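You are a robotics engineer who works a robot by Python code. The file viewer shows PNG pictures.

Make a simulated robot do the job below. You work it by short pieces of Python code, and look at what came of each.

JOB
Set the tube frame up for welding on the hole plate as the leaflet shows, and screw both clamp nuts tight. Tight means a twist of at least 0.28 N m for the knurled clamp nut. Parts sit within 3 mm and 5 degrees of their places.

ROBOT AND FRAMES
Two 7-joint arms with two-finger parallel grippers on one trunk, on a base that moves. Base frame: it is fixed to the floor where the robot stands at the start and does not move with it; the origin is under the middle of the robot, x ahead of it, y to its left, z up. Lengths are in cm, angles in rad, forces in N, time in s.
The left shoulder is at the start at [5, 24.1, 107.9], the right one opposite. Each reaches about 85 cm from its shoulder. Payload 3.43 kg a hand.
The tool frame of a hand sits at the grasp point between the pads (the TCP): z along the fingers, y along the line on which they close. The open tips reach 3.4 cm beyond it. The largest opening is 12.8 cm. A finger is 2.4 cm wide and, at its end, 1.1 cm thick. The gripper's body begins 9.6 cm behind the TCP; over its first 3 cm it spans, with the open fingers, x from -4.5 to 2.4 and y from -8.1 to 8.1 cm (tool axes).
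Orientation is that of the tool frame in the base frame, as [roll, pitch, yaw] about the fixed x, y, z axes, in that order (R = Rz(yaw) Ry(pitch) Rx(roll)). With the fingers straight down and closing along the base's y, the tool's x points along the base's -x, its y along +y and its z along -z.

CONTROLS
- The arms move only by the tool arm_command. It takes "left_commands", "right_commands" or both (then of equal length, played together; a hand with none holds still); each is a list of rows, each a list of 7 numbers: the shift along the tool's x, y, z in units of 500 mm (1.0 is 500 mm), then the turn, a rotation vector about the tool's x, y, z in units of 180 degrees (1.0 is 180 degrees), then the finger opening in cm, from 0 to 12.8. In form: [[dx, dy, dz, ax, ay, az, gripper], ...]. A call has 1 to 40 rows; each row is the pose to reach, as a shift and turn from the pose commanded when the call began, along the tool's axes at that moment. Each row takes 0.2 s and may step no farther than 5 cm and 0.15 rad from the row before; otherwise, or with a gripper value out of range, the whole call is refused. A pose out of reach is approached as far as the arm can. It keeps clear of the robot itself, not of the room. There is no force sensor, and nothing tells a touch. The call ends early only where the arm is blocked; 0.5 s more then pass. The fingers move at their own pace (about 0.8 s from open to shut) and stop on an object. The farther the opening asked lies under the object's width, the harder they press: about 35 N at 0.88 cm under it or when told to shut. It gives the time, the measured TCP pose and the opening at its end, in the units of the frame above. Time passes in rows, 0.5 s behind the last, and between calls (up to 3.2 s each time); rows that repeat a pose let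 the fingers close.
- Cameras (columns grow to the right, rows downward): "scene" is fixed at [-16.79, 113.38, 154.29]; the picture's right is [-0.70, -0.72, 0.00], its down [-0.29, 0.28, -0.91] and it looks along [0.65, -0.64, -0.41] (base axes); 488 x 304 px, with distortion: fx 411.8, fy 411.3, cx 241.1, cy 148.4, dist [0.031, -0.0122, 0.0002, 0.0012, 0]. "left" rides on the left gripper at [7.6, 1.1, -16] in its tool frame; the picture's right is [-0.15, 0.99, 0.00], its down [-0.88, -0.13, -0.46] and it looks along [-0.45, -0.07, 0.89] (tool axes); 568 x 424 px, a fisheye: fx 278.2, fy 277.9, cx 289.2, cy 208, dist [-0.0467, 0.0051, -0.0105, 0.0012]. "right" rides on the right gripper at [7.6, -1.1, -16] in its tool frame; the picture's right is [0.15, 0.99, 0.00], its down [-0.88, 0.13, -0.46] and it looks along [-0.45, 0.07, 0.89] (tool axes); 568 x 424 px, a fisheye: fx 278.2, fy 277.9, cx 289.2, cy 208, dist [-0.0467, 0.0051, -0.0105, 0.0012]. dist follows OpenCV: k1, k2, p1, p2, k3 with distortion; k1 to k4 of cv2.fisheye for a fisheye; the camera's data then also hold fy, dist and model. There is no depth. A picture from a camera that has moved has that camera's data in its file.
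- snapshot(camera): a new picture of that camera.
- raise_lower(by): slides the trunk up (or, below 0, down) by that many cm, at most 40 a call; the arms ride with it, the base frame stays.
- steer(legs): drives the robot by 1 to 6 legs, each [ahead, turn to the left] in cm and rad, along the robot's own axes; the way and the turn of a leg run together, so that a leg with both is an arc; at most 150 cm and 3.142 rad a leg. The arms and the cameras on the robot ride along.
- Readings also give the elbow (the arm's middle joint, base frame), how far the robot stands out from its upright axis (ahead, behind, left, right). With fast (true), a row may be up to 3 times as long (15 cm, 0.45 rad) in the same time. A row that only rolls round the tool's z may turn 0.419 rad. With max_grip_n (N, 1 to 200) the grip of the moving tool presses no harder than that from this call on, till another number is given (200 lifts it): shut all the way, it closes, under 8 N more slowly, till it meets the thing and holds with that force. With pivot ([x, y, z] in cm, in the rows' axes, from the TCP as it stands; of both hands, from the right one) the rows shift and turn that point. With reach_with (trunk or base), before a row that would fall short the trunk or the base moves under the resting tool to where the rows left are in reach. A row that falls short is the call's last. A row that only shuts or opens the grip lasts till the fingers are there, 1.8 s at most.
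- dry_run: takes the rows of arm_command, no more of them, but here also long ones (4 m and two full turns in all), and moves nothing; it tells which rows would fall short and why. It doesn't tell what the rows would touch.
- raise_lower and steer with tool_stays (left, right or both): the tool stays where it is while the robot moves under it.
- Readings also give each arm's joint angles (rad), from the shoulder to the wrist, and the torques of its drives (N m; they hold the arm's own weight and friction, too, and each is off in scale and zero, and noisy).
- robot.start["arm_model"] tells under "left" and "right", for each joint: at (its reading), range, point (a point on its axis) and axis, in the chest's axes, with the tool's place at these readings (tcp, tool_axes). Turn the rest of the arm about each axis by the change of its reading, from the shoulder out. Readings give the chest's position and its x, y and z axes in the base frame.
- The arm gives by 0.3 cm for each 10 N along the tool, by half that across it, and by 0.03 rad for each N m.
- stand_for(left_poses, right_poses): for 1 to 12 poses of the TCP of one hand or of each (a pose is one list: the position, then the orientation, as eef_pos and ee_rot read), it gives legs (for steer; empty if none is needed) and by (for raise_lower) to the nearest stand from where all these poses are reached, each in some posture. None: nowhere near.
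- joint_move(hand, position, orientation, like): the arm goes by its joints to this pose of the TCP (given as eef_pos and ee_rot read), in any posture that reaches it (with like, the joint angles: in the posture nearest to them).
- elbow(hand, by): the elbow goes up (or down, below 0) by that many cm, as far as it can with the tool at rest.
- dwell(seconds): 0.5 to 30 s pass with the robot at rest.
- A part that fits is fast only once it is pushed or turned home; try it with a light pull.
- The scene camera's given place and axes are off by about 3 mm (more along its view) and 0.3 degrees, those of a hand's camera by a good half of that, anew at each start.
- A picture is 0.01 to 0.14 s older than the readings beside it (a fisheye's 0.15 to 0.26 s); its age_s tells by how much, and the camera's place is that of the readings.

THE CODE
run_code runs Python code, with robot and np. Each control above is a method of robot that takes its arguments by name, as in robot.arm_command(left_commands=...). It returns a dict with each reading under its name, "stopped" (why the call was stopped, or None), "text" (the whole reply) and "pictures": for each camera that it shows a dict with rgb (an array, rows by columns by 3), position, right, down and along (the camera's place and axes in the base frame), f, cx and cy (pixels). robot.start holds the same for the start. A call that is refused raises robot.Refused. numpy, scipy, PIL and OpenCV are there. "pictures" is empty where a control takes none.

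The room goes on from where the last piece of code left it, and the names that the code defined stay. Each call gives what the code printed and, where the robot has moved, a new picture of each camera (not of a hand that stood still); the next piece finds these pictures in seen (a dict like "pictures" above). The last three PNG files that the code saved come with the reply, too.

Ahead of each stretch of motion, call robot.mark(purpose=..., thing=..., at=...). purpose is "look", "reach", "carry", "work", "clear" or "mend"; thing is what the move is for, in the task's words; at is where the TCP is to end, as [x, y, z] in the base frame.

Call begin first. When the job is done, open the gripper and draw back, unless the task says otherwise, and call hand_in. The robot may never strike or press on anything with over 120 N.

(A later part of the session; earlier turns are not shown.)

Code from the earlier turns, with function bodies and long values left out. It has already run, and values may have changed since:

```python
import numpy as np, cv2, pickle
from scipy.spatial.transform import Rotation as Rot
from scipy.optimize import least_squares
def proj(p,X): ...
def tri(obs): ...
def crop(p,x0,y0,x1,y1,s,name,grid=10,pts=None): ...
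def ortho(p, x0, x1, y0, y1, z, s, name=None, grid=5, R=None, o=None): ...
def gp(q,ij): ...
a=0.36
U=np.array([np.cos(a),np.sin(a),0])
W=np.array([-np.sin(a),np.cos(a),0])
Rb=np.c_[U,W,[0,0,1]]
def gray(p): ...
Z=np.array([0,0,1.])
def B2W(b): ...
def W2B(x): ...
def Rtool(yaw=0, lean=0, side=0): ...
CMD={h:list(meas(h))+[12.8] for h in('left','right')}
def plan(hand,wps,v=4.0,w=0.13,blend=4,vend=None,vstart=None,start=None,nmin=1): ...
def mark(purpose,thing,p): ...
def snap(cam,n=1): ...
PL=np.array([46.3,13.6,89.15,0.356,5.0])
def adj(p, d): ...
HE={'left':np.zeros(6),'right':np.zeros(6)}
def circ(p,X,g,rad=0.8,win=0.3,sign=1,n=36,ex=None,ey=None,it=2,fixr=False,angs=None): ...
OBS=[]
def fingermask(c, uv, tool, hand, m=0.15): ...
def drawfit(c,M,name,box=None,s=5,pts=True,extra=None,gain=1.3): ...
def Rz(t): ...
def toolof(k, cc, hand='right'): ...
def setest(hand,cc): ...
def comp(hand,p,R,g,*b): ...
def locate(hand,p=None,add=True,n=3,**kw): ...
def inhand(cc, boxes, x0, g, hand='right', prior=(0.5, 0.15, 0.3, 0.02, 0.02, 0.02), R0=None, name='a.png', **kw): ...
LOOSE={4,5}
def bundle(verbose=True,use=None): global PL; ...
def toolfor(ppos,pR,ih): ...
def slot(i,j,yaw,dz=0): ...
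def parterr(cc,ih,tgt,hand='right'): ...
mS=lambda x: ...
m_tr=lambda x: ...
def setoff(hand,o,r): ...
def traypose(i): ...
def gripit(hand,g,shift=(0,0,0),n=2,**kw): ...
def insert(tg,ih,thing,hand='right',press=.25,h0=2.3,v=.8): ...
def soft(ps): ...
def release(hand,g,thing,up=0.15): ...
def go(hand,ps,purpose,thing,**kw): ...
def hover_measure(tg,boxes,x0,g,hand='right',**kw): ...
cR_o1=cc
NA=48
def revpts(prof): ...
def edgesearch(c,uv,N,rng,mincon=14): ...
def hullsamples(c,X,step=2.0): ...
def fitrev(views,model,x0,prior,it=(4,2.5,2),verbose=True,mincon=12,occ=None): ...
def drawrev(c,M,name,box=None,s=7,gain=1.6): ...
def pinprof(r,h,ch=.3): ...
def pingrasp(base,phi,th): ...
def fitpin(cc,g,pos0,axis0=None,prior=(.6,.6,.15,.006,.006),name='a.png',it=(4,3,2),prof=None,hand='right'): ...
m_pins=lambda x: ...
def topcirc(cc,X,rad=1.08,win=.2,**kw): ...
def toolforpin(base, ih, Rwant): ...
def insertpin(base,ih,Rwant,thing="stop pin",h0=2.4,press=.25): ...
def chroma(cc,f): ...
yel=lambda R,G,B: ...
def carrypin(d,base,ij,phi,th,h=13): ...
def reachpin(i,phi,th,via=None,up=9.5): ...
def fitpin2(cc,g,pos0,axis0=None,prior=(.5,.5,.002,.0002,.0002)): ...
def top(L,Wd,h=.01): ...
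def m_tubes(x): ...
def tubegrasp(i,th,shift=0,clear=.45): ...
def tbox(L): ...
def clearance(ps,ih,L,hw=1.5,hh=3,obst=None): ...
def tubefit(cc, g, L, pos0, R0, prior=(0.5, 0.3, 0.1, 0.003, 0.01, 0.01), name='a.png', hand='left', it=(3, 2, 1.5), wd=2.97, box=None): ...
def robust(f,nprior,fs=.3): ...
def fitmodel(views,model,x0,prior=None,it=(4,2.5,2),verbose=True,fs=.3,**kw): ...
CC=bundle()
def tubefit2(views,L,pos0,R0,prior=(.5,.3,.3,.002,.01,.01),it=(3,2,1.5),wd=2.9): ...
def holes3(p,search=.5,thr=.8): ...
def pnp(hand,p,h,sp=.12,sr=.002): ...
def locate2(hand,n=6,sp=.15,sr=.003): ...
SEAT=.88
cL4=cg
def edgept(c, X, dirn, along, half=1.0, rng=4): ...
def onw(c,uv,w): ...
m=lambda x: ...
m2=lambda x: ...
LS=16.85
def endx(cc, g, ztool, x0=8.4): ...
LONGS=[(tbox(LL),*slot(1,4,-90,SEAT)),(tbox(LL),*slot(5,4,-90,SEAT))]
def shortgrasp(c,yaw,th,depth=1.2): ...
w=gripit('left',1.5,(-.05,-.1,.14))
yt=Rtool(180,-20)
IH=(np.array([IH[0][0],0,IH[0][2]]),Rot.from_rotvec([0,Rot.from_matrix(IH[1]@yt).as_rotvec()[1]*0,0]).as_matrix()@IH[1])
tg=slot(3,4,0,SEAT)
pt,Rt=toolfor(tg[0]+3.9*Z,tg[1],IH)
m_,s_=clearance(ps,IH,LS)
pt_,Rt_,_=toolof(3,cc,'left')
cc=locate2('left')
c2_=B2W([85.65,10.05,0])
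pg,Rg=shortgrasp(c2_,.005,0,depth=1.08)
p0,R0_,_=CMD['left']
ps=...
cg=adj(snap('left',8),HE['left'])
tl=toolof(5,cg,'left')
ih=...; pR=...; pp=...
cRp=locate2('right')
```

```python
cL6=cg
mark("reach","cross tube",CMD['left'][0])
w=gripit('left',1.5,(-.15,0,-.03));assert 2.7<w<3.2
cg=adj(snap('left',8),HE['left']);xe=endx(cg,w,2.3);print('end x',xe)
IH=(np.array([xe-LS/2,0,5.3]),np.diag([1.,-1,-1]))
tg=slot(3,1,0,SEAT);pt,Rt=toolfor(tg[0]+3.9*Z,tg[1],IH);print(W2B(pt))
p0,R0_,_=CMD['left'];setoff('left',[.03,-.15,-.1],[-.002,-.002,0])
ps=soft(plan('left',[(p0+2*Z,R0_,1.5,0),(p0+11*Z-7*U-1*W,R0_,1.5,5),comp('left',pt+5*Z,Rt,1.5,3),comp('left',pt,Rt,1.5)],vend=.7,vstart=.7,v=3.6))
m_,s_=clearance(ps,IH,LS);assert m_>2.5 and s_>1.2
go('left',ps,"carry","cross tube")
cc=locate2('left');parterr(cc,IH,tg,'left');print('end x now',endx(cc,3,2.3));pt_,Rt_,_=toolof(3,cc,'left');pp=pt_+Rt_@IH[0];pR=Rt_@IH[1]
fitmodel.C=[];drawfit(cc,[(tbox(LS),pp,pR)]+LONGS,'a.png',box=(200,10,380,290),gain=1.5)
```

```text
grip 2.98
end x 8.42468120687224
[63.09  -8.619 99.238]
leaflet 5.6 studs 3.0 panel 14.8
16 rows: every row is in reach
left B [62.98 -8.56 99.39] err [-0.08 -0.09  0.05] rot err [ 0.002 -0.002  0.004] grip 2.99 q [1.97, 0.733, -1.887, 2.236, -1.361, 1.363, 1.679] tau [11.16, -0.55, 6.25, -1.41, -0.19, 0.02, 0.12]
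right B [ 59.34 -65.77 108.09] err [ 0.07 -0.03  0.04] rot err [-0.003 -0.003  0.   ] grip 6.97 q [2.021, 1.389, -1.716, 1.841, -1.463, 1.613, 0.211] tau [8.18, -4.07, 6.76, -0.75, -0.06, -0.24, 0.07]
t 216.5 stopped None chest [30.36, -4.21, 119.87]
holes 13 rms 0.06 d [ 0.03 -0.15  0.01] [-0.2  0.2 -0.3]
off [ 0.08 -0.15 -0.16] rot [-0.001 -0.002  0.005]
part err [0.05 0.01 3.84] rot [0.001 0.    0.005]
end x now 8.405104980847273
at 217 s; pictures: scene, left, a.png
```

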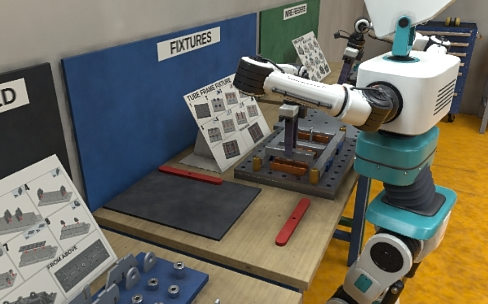

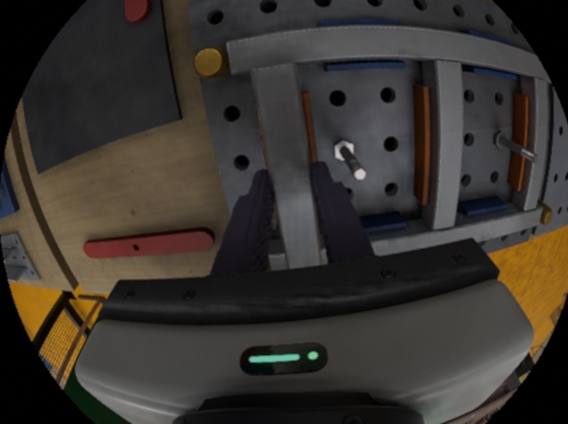

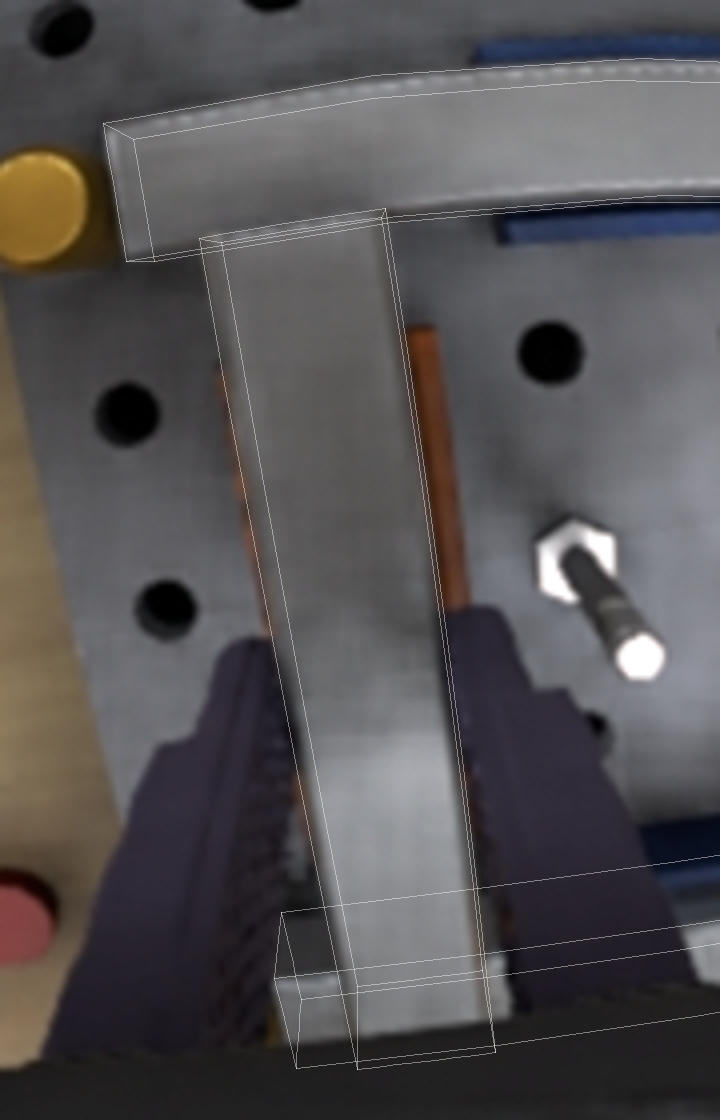

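```python
cL7=cc
insert(tg,IH,"cross tube",hand='left',h0=3.3,press=.1,v=.6)
cc=cL8=locate2('left');parterr(cc,IH,tg,'left')
fitmodel.C=[];drawfit(cc,[(tbox(LS),*tg)]+LONGS,'a.png',box=(200,10,380,290),gain=1.5)
crop(cR_o1,325,130,390,195,14,'b.png',5)
c_=dict(cL7);c_['rgb']=np.clip(cL7['rgb']*1.5,0,255).astype(np.uint8);ortho(c_,46,60,0,30,87.3,40,'c.png',R=Rb,o=np.zeros(3),grid=1)
```

```text
left B [63.02 -8.49 95.53] err [ 0.   -0.02  0.14] rot err [-0.002 -0.001 -0.001] grip 2.99 q [1.904, 0.719, -1.957, 2.243, -1.471, 1.292, 1.7] tau [10.2, -0.55, 5.19, -0.63, -0.32, -0.1, 0.0]
right B [ 59.32 -65.76 108.09] err [ 0.05 -0.02  0.04] rot err [-0.003 -0.003  0.   ] grip 6.97 q [2.021, 1.391, -1.717, 1.841, -1.463, 1.611, 0.211] tau [8.07, -4.15, 6.74, -0.62, -0.09, -0.27, 0.05]
t 218.4 stopped None chest [30.33, -4.22, 119.92]
holes 8 rms 0.03 d [-0.03 -0.1   0.11] [ 0.2 -1.  -0.2]
off [ 0.12 -0.1   0.03] rot [-0.002 -0.002  0.002]
part err [0.04 0.04 0.09] rot [-0.001 -0.    -0.003]
at 218 s; pictures: scene, left, a.png, b.png, c.png
```

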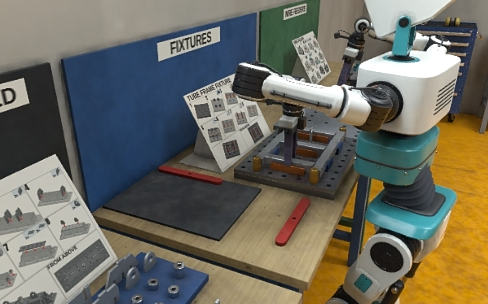

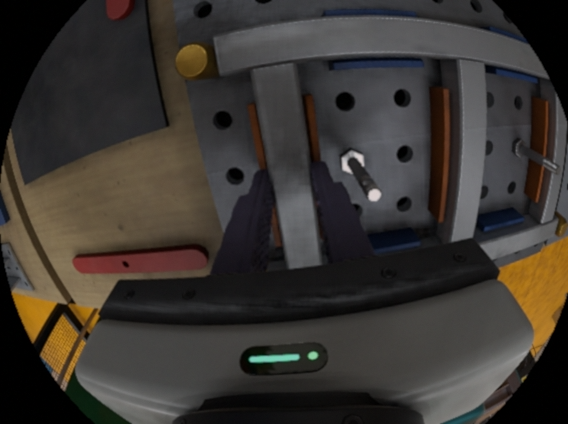

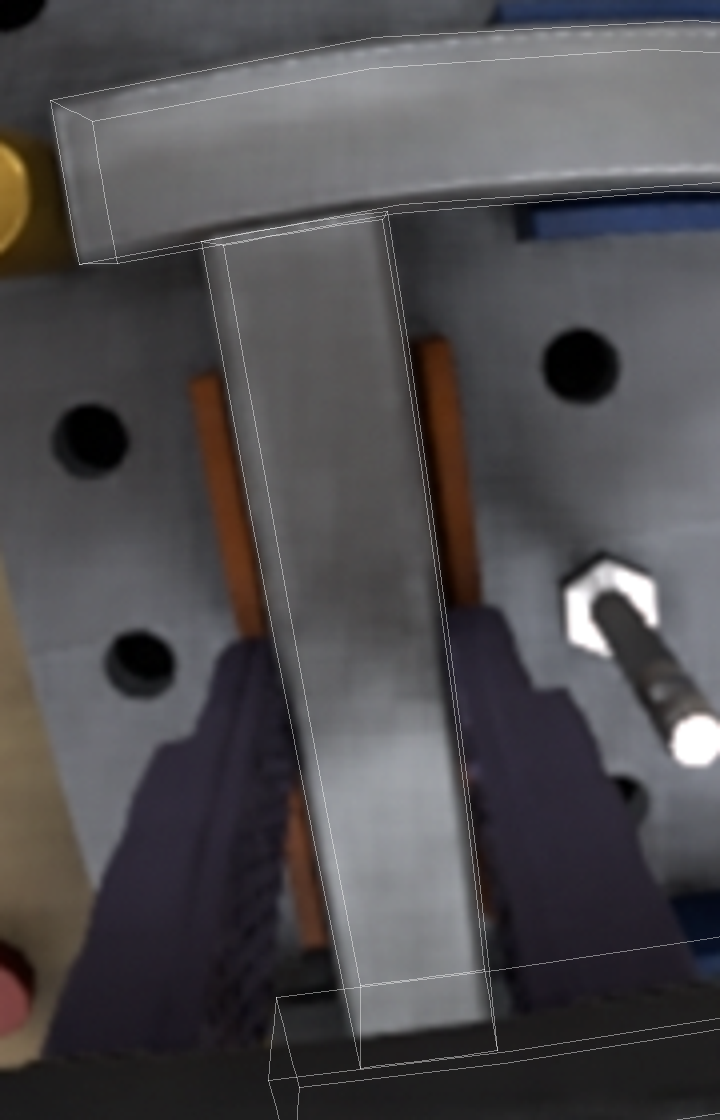

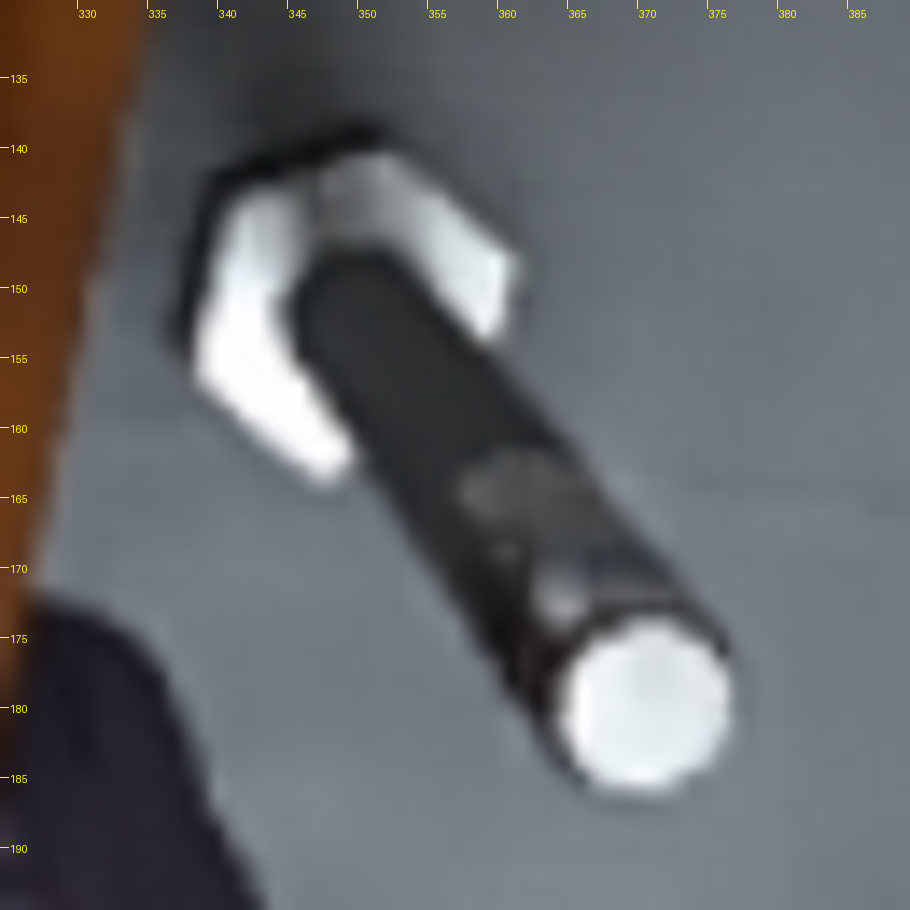

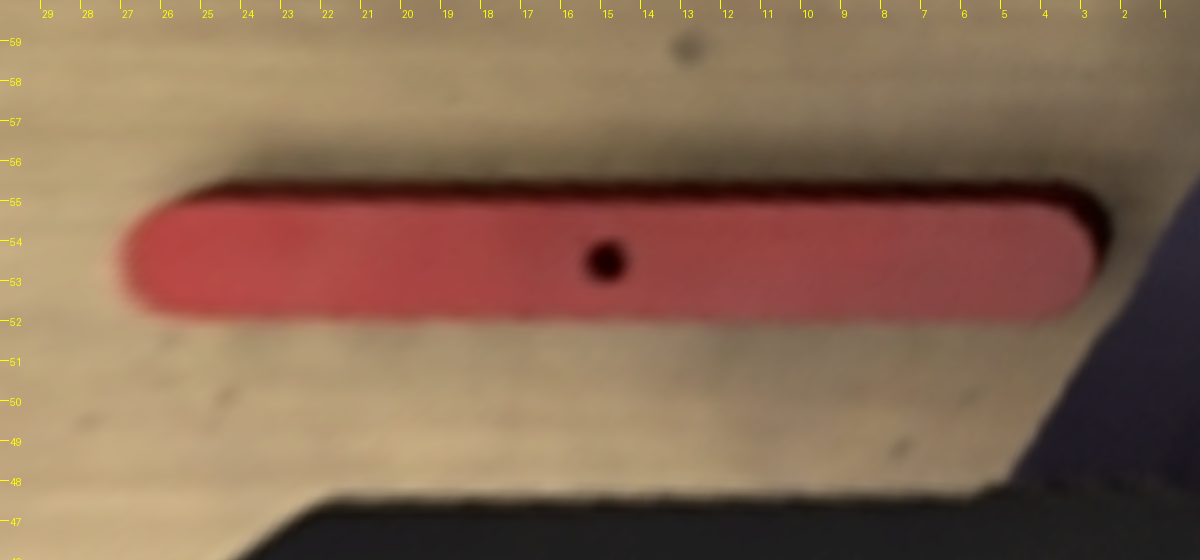

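```python
def hullfit(views,model,x0,prior,it=(4,2.5,2),mincon=12,pw=.8,verbose=True):
    # model(x) -> list of point clouds whose convex outline is fitted
    x=np.array(x0,float)
    for rng in it:
        M=model(x);C=[]
        for c,tl,hd in views:
            for k,X in enumerate(M):
                i1,i2,t,q,N=hullsamples(c,X,1.5)
                ok=(q[:,0]>6)&(q[:,0]<c['rgb'].shape[1]-6)&(q[:,1]>6)&(q[:,1]<c['rgb'].shape[0]-6)&~(fingermask(c,q+2.5*N,tl,hd)|fingermask(c,q-2*N,tl,hd))
                if c['model']=='fisheye': ok&=np.hypot(q[:,0]-c['cx'],q[:,1]-c['cy'])<272
                if not ok.any(): continue
                e,ok2=edgesearch(c,q,N,rng,mincon);ok&=ok2
                if ok.any(): C.append((c,k,((i1[ok],i2[ok],t[ok,None]),e[ok],N[ok])))
        def f(x):
            X=model(x)
            return np.concatenate([((proj(c,X[k][i1]*(1-t)+X[k][i2]*t)-e)*N).sum(1) for c,k,((i1,i2,t),e,N) in C]+[pw*(x-np.array(x0))/np.array(prior)])
        s=least_squares(robust(f,len(x)),x);x=s.x
    fitmodel.C=C;fitmodel.sd=.3*np.sqrt(np.diag(np.linalg.pinv(s.jac.T@s.jac)));r=f(x)[:-len(x)]
    if verbose: print('n',len(r),'med',np.median(np.abs(r)).round(3),'in',np.mean(np.abs(r)<.6).round(2))
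    return x
def barpts(L,Wd,T):
    th=np.linspace(-np.pi/2,np.pi/2,16);r=Wd/2;e=np.c_[L/2-r+r*np.cos(th),r*np.sin(th)];o=np.r_[e,-e]
    return np.r_[np.c_[o,np.zeros(32)],np.c_[o,np.full(32,T)]]
def drawbar(c,L,Wd,T,p,R,name,box=None,s=5,gain=1.4,hr=.55):
    X=proj(c,barpts(L,Wd,T)@R.T+p);hh=proj(c,revpts([(hr,T),(hr,0)])@R.T+p)
    def dn(P3):
        P3=np.r_[P3,P3[:1]];return proj(c,np.concatenate([np.linspace(P3[i],P3[i+1],6) for i in range(len(P3)-1)]))
    B3=barpts(L,Wd,T)@R.T+p
    box=box or [int(max(0,X[:,0].min()-20)),int(max(0,X[:,1].min()-20)),int(min(568,X[:,0].max()+20)),int(min(424,X[:,1].max()+20))]
    drawfit(c,[],name,box=box,s=s,gain=gain,extra=[dn(B3[:32]),dn(B3[32:]),np.r_[hh[:NA],hh[:1]],np.r_[hh[NA:],hh[NA:NA+1]]])
# studs
STUD=[gp(PL,[(3,2)])[0],gp(PL,[(3,6)])[0]]
rv=[CC[i] for i in range(7,23) if OBS[i][0]=='right' and i not in LOOSE]
for s_ in STUD:
    ob=[]
    for c in rv:
        X=s_+7.6*Z;uv=proj(c,X)[0]
        if np.linalg.norm(X-c['position'])>27 or not(20<uv[0]<548 and 20<uv[1]<240) or fingermask(c,uv,toolof(4.5,c),'right',m=.8)[0]: continue
        cx=circ(c,X,gray(c),rad=.42,win=.25,sign=-1,it=3)
        if cx and cx[3]>.8 and abs(cx[1]-.42)<.1: ob.append((c,proj(c,cx[0])[0],cx[1]))
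    if len(ob)>1:
        X,e=tri([o[:2] for o in ob]);print(len(ob),W2B(X-s_),np.round([o[2] for o in ob],3),np.abs(e).max())
    else: print(len(ob))
m_st=lambda x:[revpts([(x[0],1.5),(x[0],x[1]-x[2]),(x[0]-x[2],x[1])])+STUD[k]+[x[3+2*k],x[4+2*k],0] for k in(0,1)]
xs=hullfit([(c,toolof(4.5,c),'right') for c in rv],m_st,[.5,7.6,.1,0,0,0,0],[.1,.3,.05,.2,.2,.2,.2],it=(2.5,2));print(xs,fitmodel.sd)
# bar 1 on the bench
v1=[(cL7,toolof(3,cL7,'left'),'left'),(cR_o1,toolof(4.5,cR_o1),'right'),(CC[25],toolof(2.7,CC[25]),'right'),(CC[1],toolof(12.8,CC[1],'left'),'left'),(CC[0],toolof(12.8,CC[0],'left'),'left')]
m_b=lambda x:[barpts(x[4],x[5],x[6])@Rz(a+x[3]).T+B2W(x[:3])]
xb1=hullfit(v1,m_b,[53.4,15,86.1,np.pi/2,24.4,3,1.2],[1,1,1,.05,1,.3,.4],it=(4,3,2));print(xb1,fitmodel.sd)
drawbar(v1[2][0],*xb1[4:],B2W(xb1[:3]),Rz(a+xb1[3]),'a.png')
v2=[(cL6,toolof(5,cL6,'left'),'left'),(cL4,toolof(4.3,cL4,'left'),'left'),(CC[31],toolof(12.8,CC[31],'left'),'left'),(CC[29],toolof(2.7,CC[29]),'right')]
xb2_=hullfit(v2,m_b,[94,5.8,86.4,.01,*xb1[4:]],[1,1,1,.05,.03,.02,.02],it=(4,3,2));print(xb2_,fitmodel.sd)
drawbar(cL4,*xb2_[4:],B2W(xb2_[:3]),Rz(a+xb2_[3]),'b.png');drawbar(cL6,*xb2_[4:],B2W(xb2_[:3]),Rz(a+xb2_[3]),'c.png')
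```

```text
0
0
n 1217 med 0.223 in 0.75
[ 0.487  7.269  0.109  0.004  0.006 -0.002 -0.003] [0.001 0.018 0.017 0.002 0.002 0.002 0.002]
n 934 med 0.162 in 0.96
[53.062 15.363 85.493  1.568 24.868  2.951  1.255] [0.003 0.01  0.011 0.    0.021 0.007 0.016]
n 776 med 0.365 in 0.61
[94.1    5.711 86.576  0.013 24.875  2.919  1.26 ] [0.013 0.003 0.009 0.    0.01  0.004 0.007]
at 218 s; pictures: a.png, b.png, c.png
```

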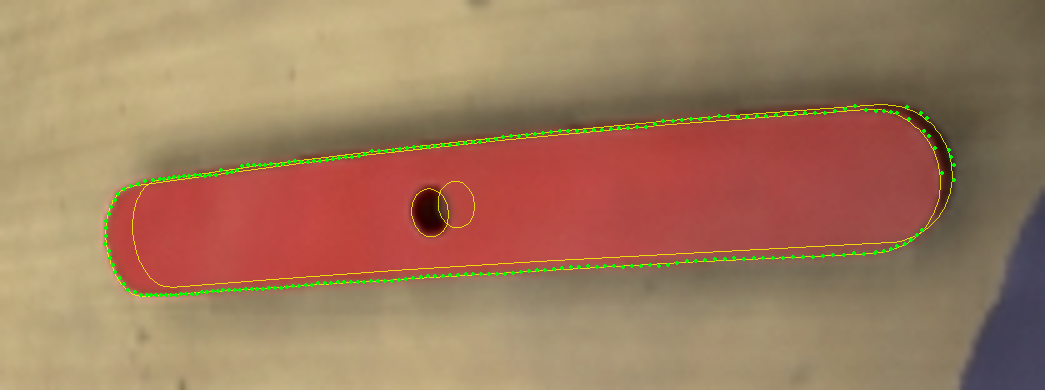

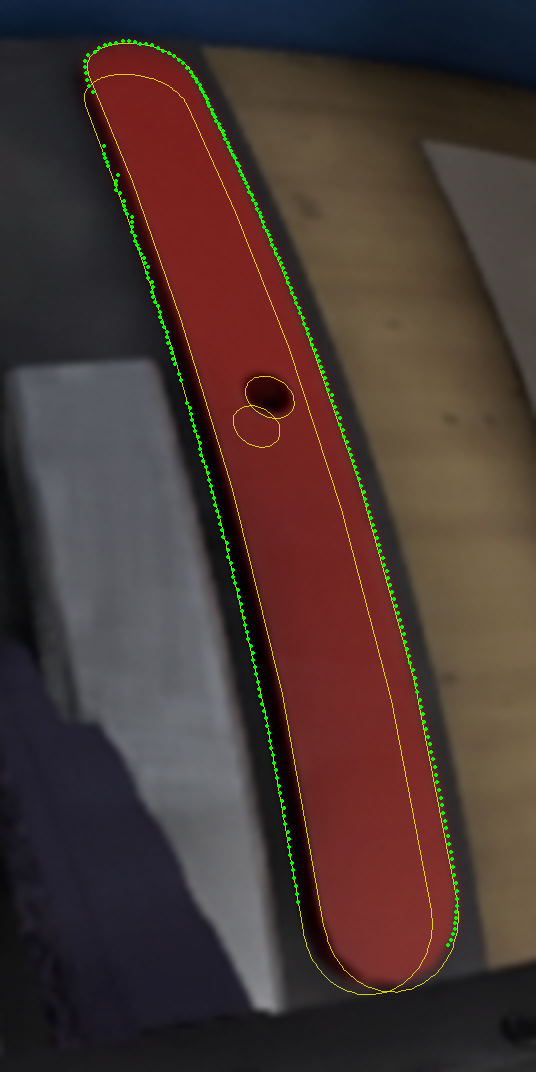

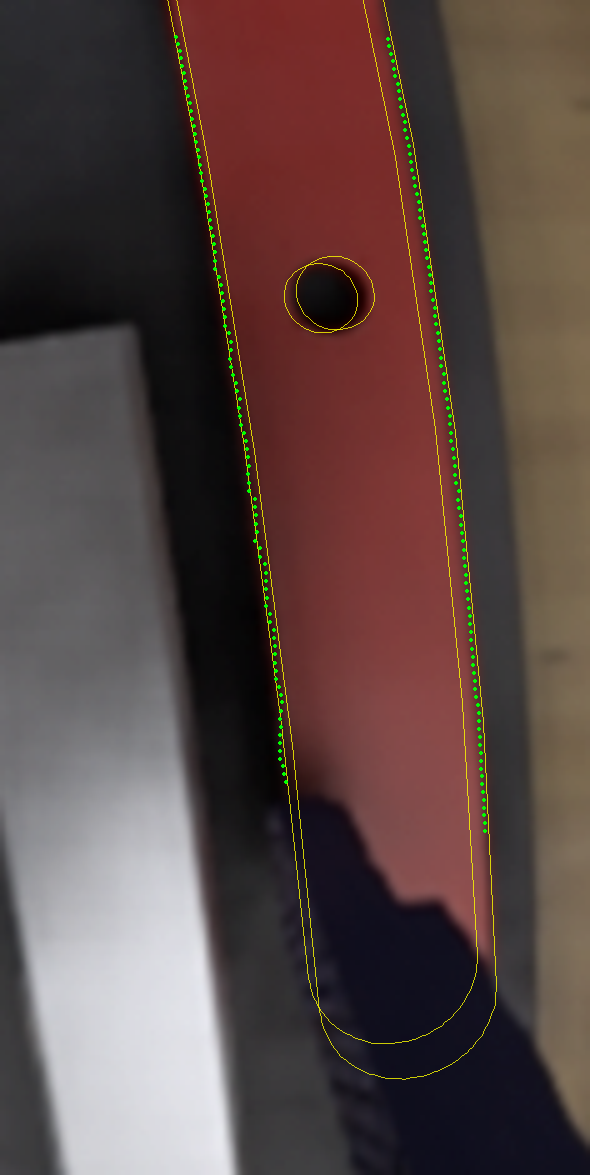

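```python
BL_,BW,BT=24.88,2.95,1.25
def bargrasp(c,yaw,th,zs):
    t=np.radians(th);d=Rz(a+yaw)[:,0]
    return np.r_[c[:2],zs+.15+3.4*np.cos(t)+1.2*np.sin(t)]-d*(2.05*np.sin(t)),Rtool(180+np.degrees(yaw),-th)
def barfit(cc,g,p,R,prior=(.6,.4,.15,.002,.002,.02),it=(4,3,2),name='a.png',hand='left'):
    tl=toolof(g,cc,hand);mk=lambda x:(p+R@x[:3],R@Rot.from_rotvec(x[3:]).as_matrix())
    x=hullfit([(cc,tl,hand)],lambda x:[barpts(BL_,BW,BT)@mk(x)[1].T+mk(x)[0]],np.zeros(6),prior,it=it);p2,R2_=mk(x)
    red=cc['rgb'][...,0].astype(np.float32);c=circ(cc,p2+BT*R2_[:,2],red,rad=.55,win=.25,sign=1,ex=R2_[:,0],ey=R2_[:,1],it=3)
    print('bar shift',x[:3].round(2),x[3:].round(4),'hole',c and ((R2_.T@(c[0]-p2)).round(2),np.round(c[1:],3)))
    if name: drawbar(cc,BL_,BW,BT,p2,R2_,name)
    return p2,R2_,(tl[1].T@(p2-tl[0]),tl[1].T@R2_),c
release('left',4.3,"cross tube",up=.2)
cb2=B2W([94.1,5.71,86.45]);pg,Rg=bargrasp(cb2,.013,20,86.45);p0,R0_,_=CMD['left'];setoff('left',[.12,-.1,0],[-.003,0,0])
ps=soft(plan('left',[(p0+7*Z,R0_,4.3,3.5),(B2W([74,7,102]),Rtool(180,-12),4.7,8),comp('left',pg+5*Z-3*U,Rg,5,3),comp('left',pg,Rg,5)],vend=.6))
go('left',ps,"reach","clamp bar")
cg=adj(snap('left',8),HE['left']);print(W2B(toolof(5,cg,'left')[0]))
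pp,pR,ih,c=barfit(cg,5,cb2,Rz(a+.013));print(ih[0],W2B(pp))
```

```text
released 4.27
17 rows: every row is in reach
left B [93.18  5.79 90.32] err [-0.09 -0.01  0.11] rot err [-0.001  0.    -0.004] grip 4.98 q [1.695, 0.873, -2.002, 1.45, -1.738, 1.019, 0.92] tau [12.04, -0.24, 5.61, -1.52, -0.45, -0.32, 0.06]
right B [ 59.21 -65.67 108.08] err [-0.06  0.07  0.03] rot err [-0.001 -0.003  0.001] grip 6.97 q [2.019, 1.391, -1.717, 1.843, -1.464, 1.609, 0.211] tau [7.96, -4.23, 6.83, -0.71, -0.05, -0.27, 0.06]
t 222.8 stopped None chest [30.29, -4.33, 120.04]
[93.364  5.641 90.439]
n 313 med 0.116 in 1.0
bar shift [ 0.02 -0.09  0.29] [ 0.    -0.001 -0.001] hole (array([ 0.16, -0.02,  1.25]), array([0.514, 0.008, 1.   ]))
[-0.552  0.037  3.732] [94.126  5.618 86.743]
at 223 s; pictures: scene, left, a.png
```

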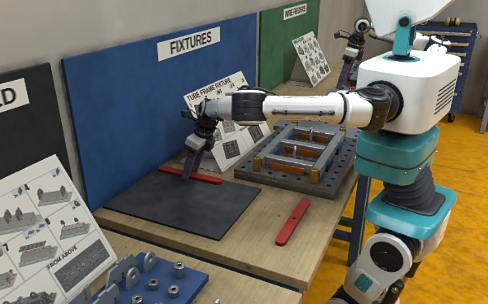

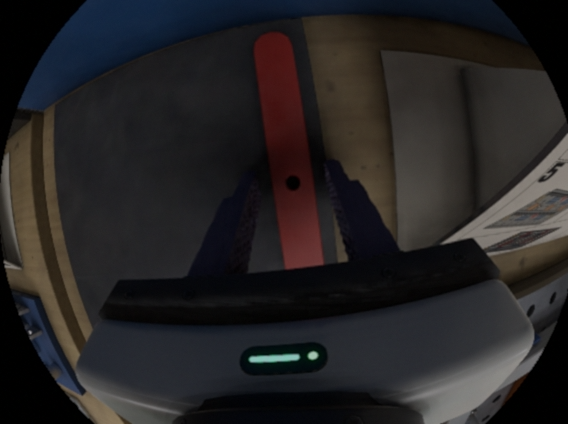

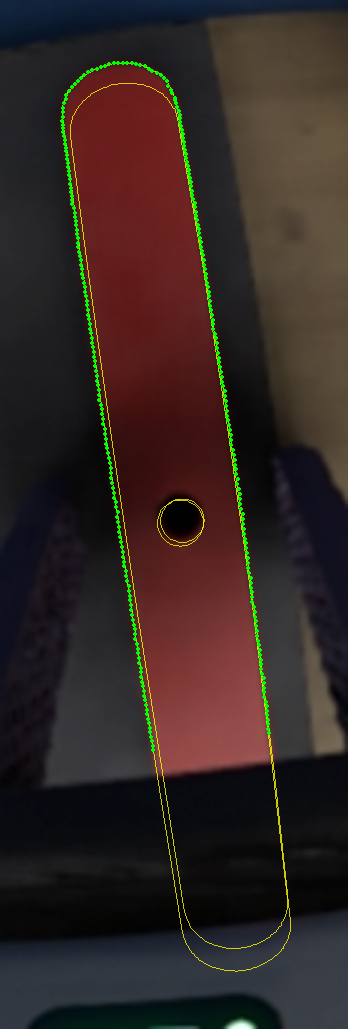

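```python
BW=2.99
def barhand(cc,g,p,R,zs=None,name='a.png'):
    p=np.array(p);pr=(.6,.4,.1,.002,.002,.02)
    if zs is not None: p[2]=zs
    for k in range(2):
        p2,R2_,ih,c=barfit(cc,g,p,R,prior=pr,it=(3,2),name=name if k else None)
        off=(R2_.T@(c[0]-p2))[0]
        if k==0: p=p2+R2_@[off,0,-off*1.6];R=R2_;pr=(.6,.4,.005,.002,.002,.02)
    p2=c[0]-BT*R2_[:,2];tl=toolof(g,cc,'left');ih=(tl[1].T@(p2-tl[0]),tl[1].T@R2_);print('bar at',W2B(p2).round(2),'in tool',ih[0].round(2));return p2,R2_,ih
mark("reach","clamp bar",CMD['left'][0])
w=gripit('left',1.5,(.05,.03,.25));assert 2.7<w<3.2
cg=adj(snap('left',8),HE['left']);print(W2B(toolof(5,cg,'left')[0]))
pp,pR,IH=barhand(cg,w,pp,pR,86.47,name='b.png')
BARZ=SEAT+3.0
tg=slot(3,6,0,BARZ);pt,Rt=toolfor(tg[0]+4.2*Z,tg[1],IH);print(W2B(pt))
p0,R0_,_=CMD['left'];setoff('left',[0,-.15,-.1],[0,-.003,0])
ps=soft(plan('left',[(p0+2*Z-.6*U,R0_,1.5,0),(p0+7*Z-11*U,R0_,1.5,5),(B2W([66,2,103.5]),Rt,1.5,10),comp('left',pt+2.5*Z+3*W,Rt,1.5,2.5),comp('left',pt,Rt,1.5)],vend=.7,vstart=.7,v=3.6))
m_,s_=clearance(ps[:-4],IH,BL_,hh=BT);assert m_>2.5 and s_>.8
go('left',ps,"carry","clamp bar")
cc=locate2('left');pt_,Rt_,_=toolof(3,cc,'left');parterr(cc,IH,tg,'left')
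cRp=locate2('right');pp=pt_+Rt_@IH[0];pR=Rt_@IH[1];fitmodel.C=[]
drawbar(cc,BL_,BW,BT,pp,pR,'a.png',box=(220,10,370,280));drawbar(cRp,BL_,BW,BT,pp,pR,'c.png',s=5)
```

```text
grip 2.98
[93.473  5.519 90.372]
n 213 med 0.097 in 1.0
bar shift [ 0.02 -0.09  0.03] [-0.    -0.     0.001] hole (array([ 0.07, -0.01,  1.25]), array([0.533, 0.007, 1.   ]))
n 213 med 0.126 in 1.0
bar shift [-0.    0.01  0.  ] [ 0.    -0.001 -0.001] hole (array([-0.  , -0.01,  1.25]), array([0.536, 0.006, 1.   ]))
bar at [94.21  5.53 86.4 ] in tool [-0.68 -0.01  3.99]
[ 62.309 -33.616 101.216]
leaflet 3.3 studs 2.1 panel 2.4
23 rows: every row is in reach
left B [ 62.21 -33.5  101.34] err [-0.1  -0.03  0.02] rot err [ 0.004 -0.004  0.002] grip 2.98 q [1.951, -0.155, -1.77, 1.649, -1.531, 1.443, 2.018] tau [14.06, 3.99, 7.49, -3.22, -0.97, 0.55, 0.06]
right B [ 59.18 -65.75 108.15] err [-0.09 -0.01  0.1 ] rot err [-0.001 -0.003  0.001] grip 6.97 q [2.019, 1.391, -1.717, 1.841, -1.463, 1.611, 0.211] tau [8.32, -4.13, 6.72, -0.62, -0.05, -0.25, 0.07]
t 229.5 stopped None chest [30.33, -4.32, 119.83]
holes 17 rms 0.07 d [0.21 0.11 0.25] [ 2.2 -2.3  0.8]
off [-0.02 -0.08 -0.25] rot [ 0.004 -0.007  0.002]
part err [-0.    0.09  4.05] rot [ 0.004 -0.004  0.002]
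holes 14 rms 0.05 d [ 0.24 -0.1  -0.03] [ 0.9 -1.5  0.2]
off [ 0.25 -0.1   0.05] rot [ 0.001 -0.003  0.001]
at 230 s; pictures: scene, left, b.png, a.png, c.png
```

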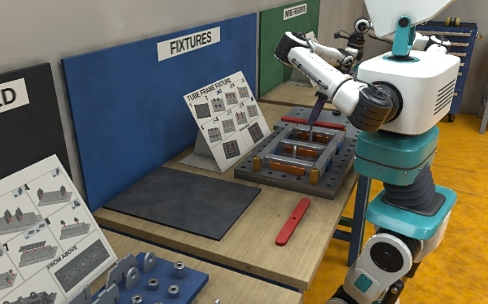

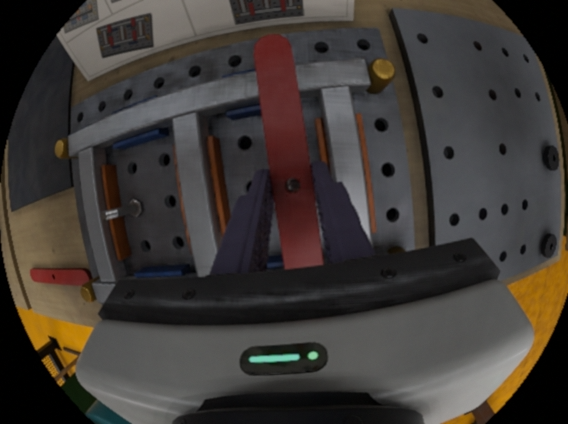

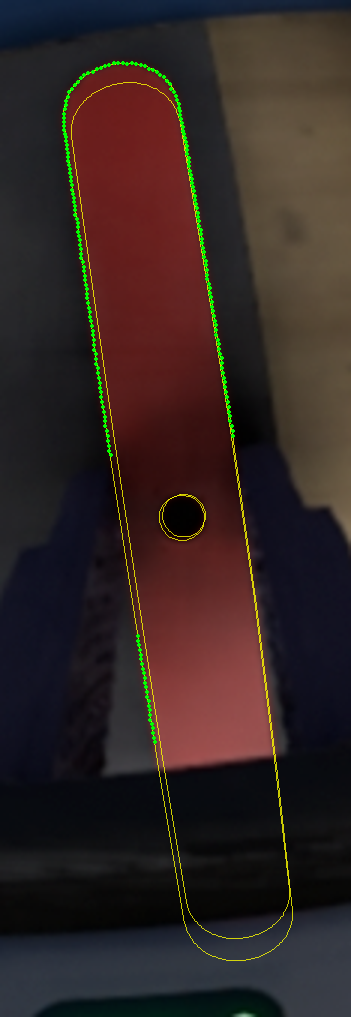

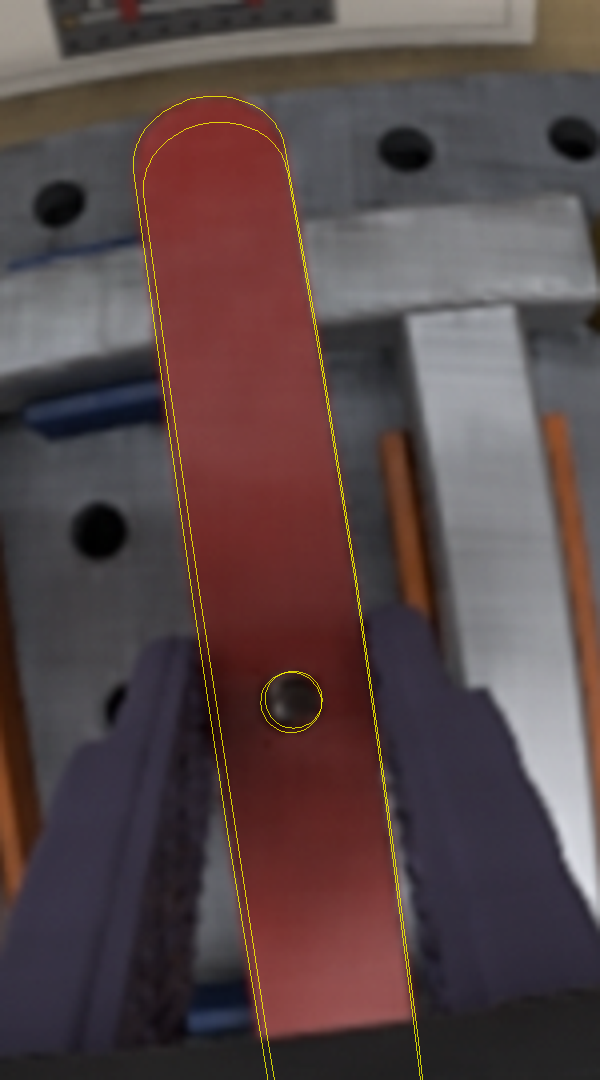

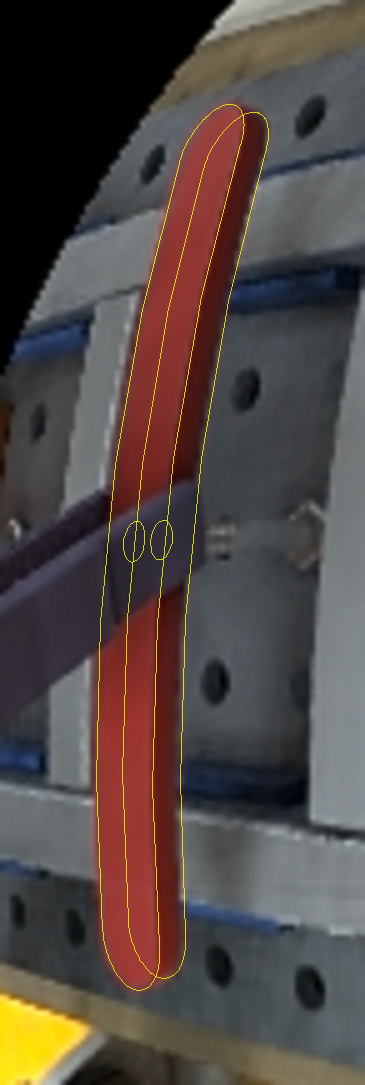

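```python
setest('left',cc)
insert(tg,IH,"clamp bar",hand='left',h0=3.7,press=.15,v=.6)
cc=locate2('left');parterr(cc,IH,tg,'left');cRp=locate2('right');fitmodel.C=[]
drawbar(cc,BL_,BW,BT,*tg,'a.png',box=(220,10,370,280));drawbar(cRp,BL_,BW,BT,*tg,'c.png',s=5)
```

```text
off [-0.02 -0.08 -0.25] rot [ 0.004 -0.007  0.002]
left B [ 62.2  -33.47  98.26] err [-0.13  0.07  1.14] rot err [-0.006 -0.011  0.006] grip 2.98 q [1.897, -0.166, -1.826, 1.66, -1.593, 1.393, 2.058] tau [6.83, 0.52, 1.93, -1.06, -0.03, -1.05, 0.15]
right B [ 59.22 -65.77 108.18] err [-0.05 -0.02  0.13] rot err [-0.003 -0.005  0.   ] grip 6.97 q [2.019, 1.391, -1.717, 1.843, -1.464, 1.609, 0.211] tau [8.45, -4.08, 6.79, -0.57, -0.06, -0.18, 0.07]
t 231.7 stopped None chest [30.17, -4.27, 120.0]
holes 17 rms 0.04 d [-0.03  0.12  0.22] [ 0.5 -2.2 -0.3]
off [ 0.   -0.02  0.94] rot [-0.005 -0.013  0.004]
part err [0.05 0.02 1.05] rot [-0.01  -0.006  0.003]
holes 12 rms 0.05 d [0.1  0.01 0.  ] [ 1.4 -1.2  0.8]
off [ 0.13 -0.02  0.11] rot [ 0.001 -0.005  0.001]
at 232 s; pictures: scene, left, a.png, c.png
```

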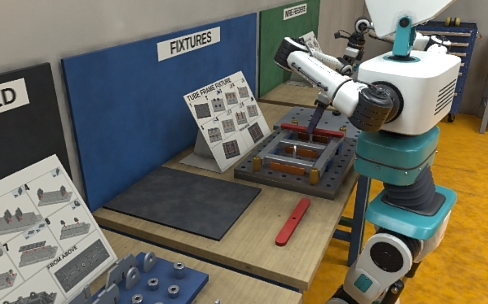

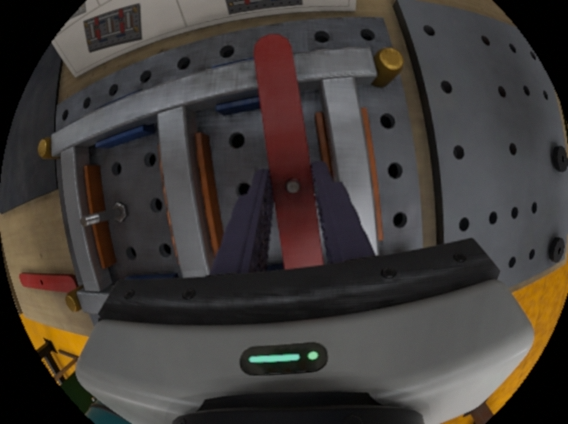

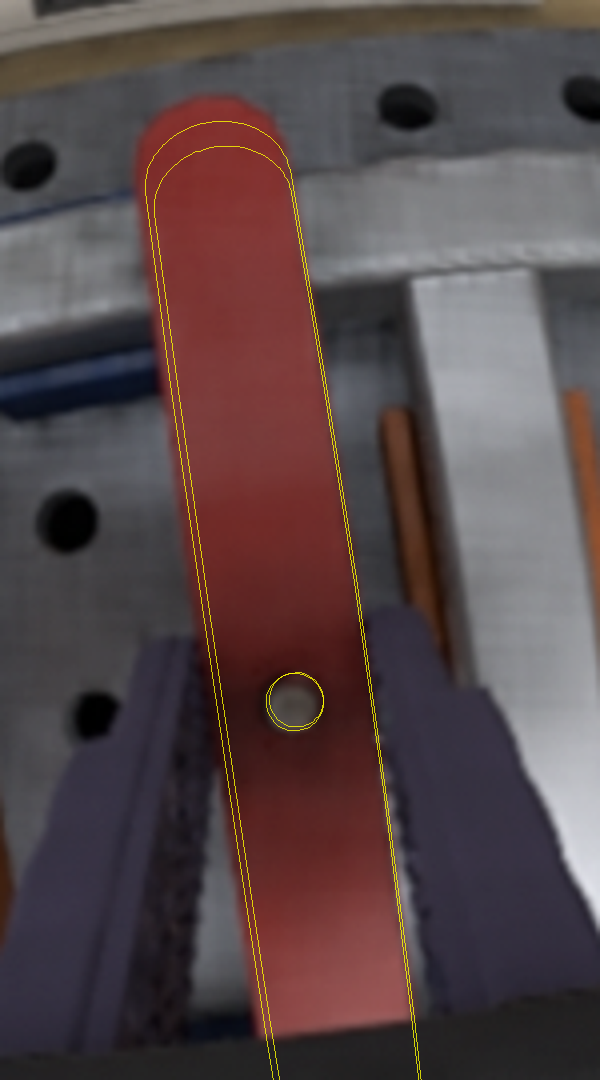

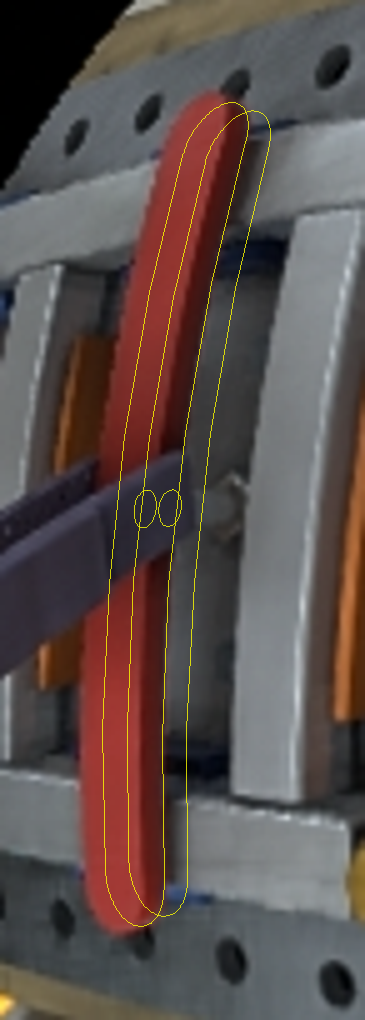

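```python
cc=locate2('left',n=12);pt_,Rt_,_=toolof(3,cc,'left');pp=pt_+Rt_@IH[0];pR=Rt_@IH[1]
red=cc['rgb'][...,0].astype(np.float32)-cc['rgb'][...,1].astype(np.float32)
c=circ(cc,pp+BT*pR[:,2],red,rad=.55,win=.25,sign=1,it=3);print('hole top',W2B(c[0]-STUD[1]),c[1:])
c2=circ(cc,STUD[1]+7.27*Z,cc['rgb'][...,1].astype(np.float32),rad=.4,win=.2,sign=-1,it=3);print('stud top',c2 and (W2B(c2[0]-STUD[1]),c2[1:]))
ex=[proj(cc,revpts([(r_,0)])+X) for r_,X in((.38,STUD[1]+7.27*Z),(.49,STUD[1]+4.93*Z),(.55,c[0]))]
fitmodel.C=[];drawfit(cc,[],'a.png',box=(275,168,311,204),s=28,extra=[np.r_[e,e[:1]] for e in ex],gain=2)
cs=CC[21];ex=[proj(cs,revpts([(.49,z_)])+STUD[1]) for z_ in(4.93,7.27)]
drawfit(cs,[],'b.png',box=(200,115,260,175),s=18,extra=[np.r_[e,e[:1]] for e in ex],gain=1.6)
cs=CC[33];ex=[proj(cs,revpts([(.49,z_)])+STUD[1]) for z_ in(4.93,7.27)]
drawfit(cs,[],'c.png',box=(350,55,410,120),s=16,extra=[np.r_[e,e[:1]] for e in ex],gain=1.6)
```

```text
holes 17 rms 0.04 d [-0.03  0.12  0.22] [ 0.5 -2.2 -0.2]
off [ 0.   -0.02  0.94] rot [-0.005 -0.013  0.004]
hole top [0.037 0.041 6.181] (np.float64(0.5433389956286107), np.float64(0.011936522274027972), np.float64(0.8611111111111112))
stud top (array([-0.016, -0.007,  7.27 ]), (np.float64(0.4097224914475375), np.float64(0.00773991122400175), np.float64(0.972972972972973)))
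at 232 s; pictures: a.png, b.png, c.png
```

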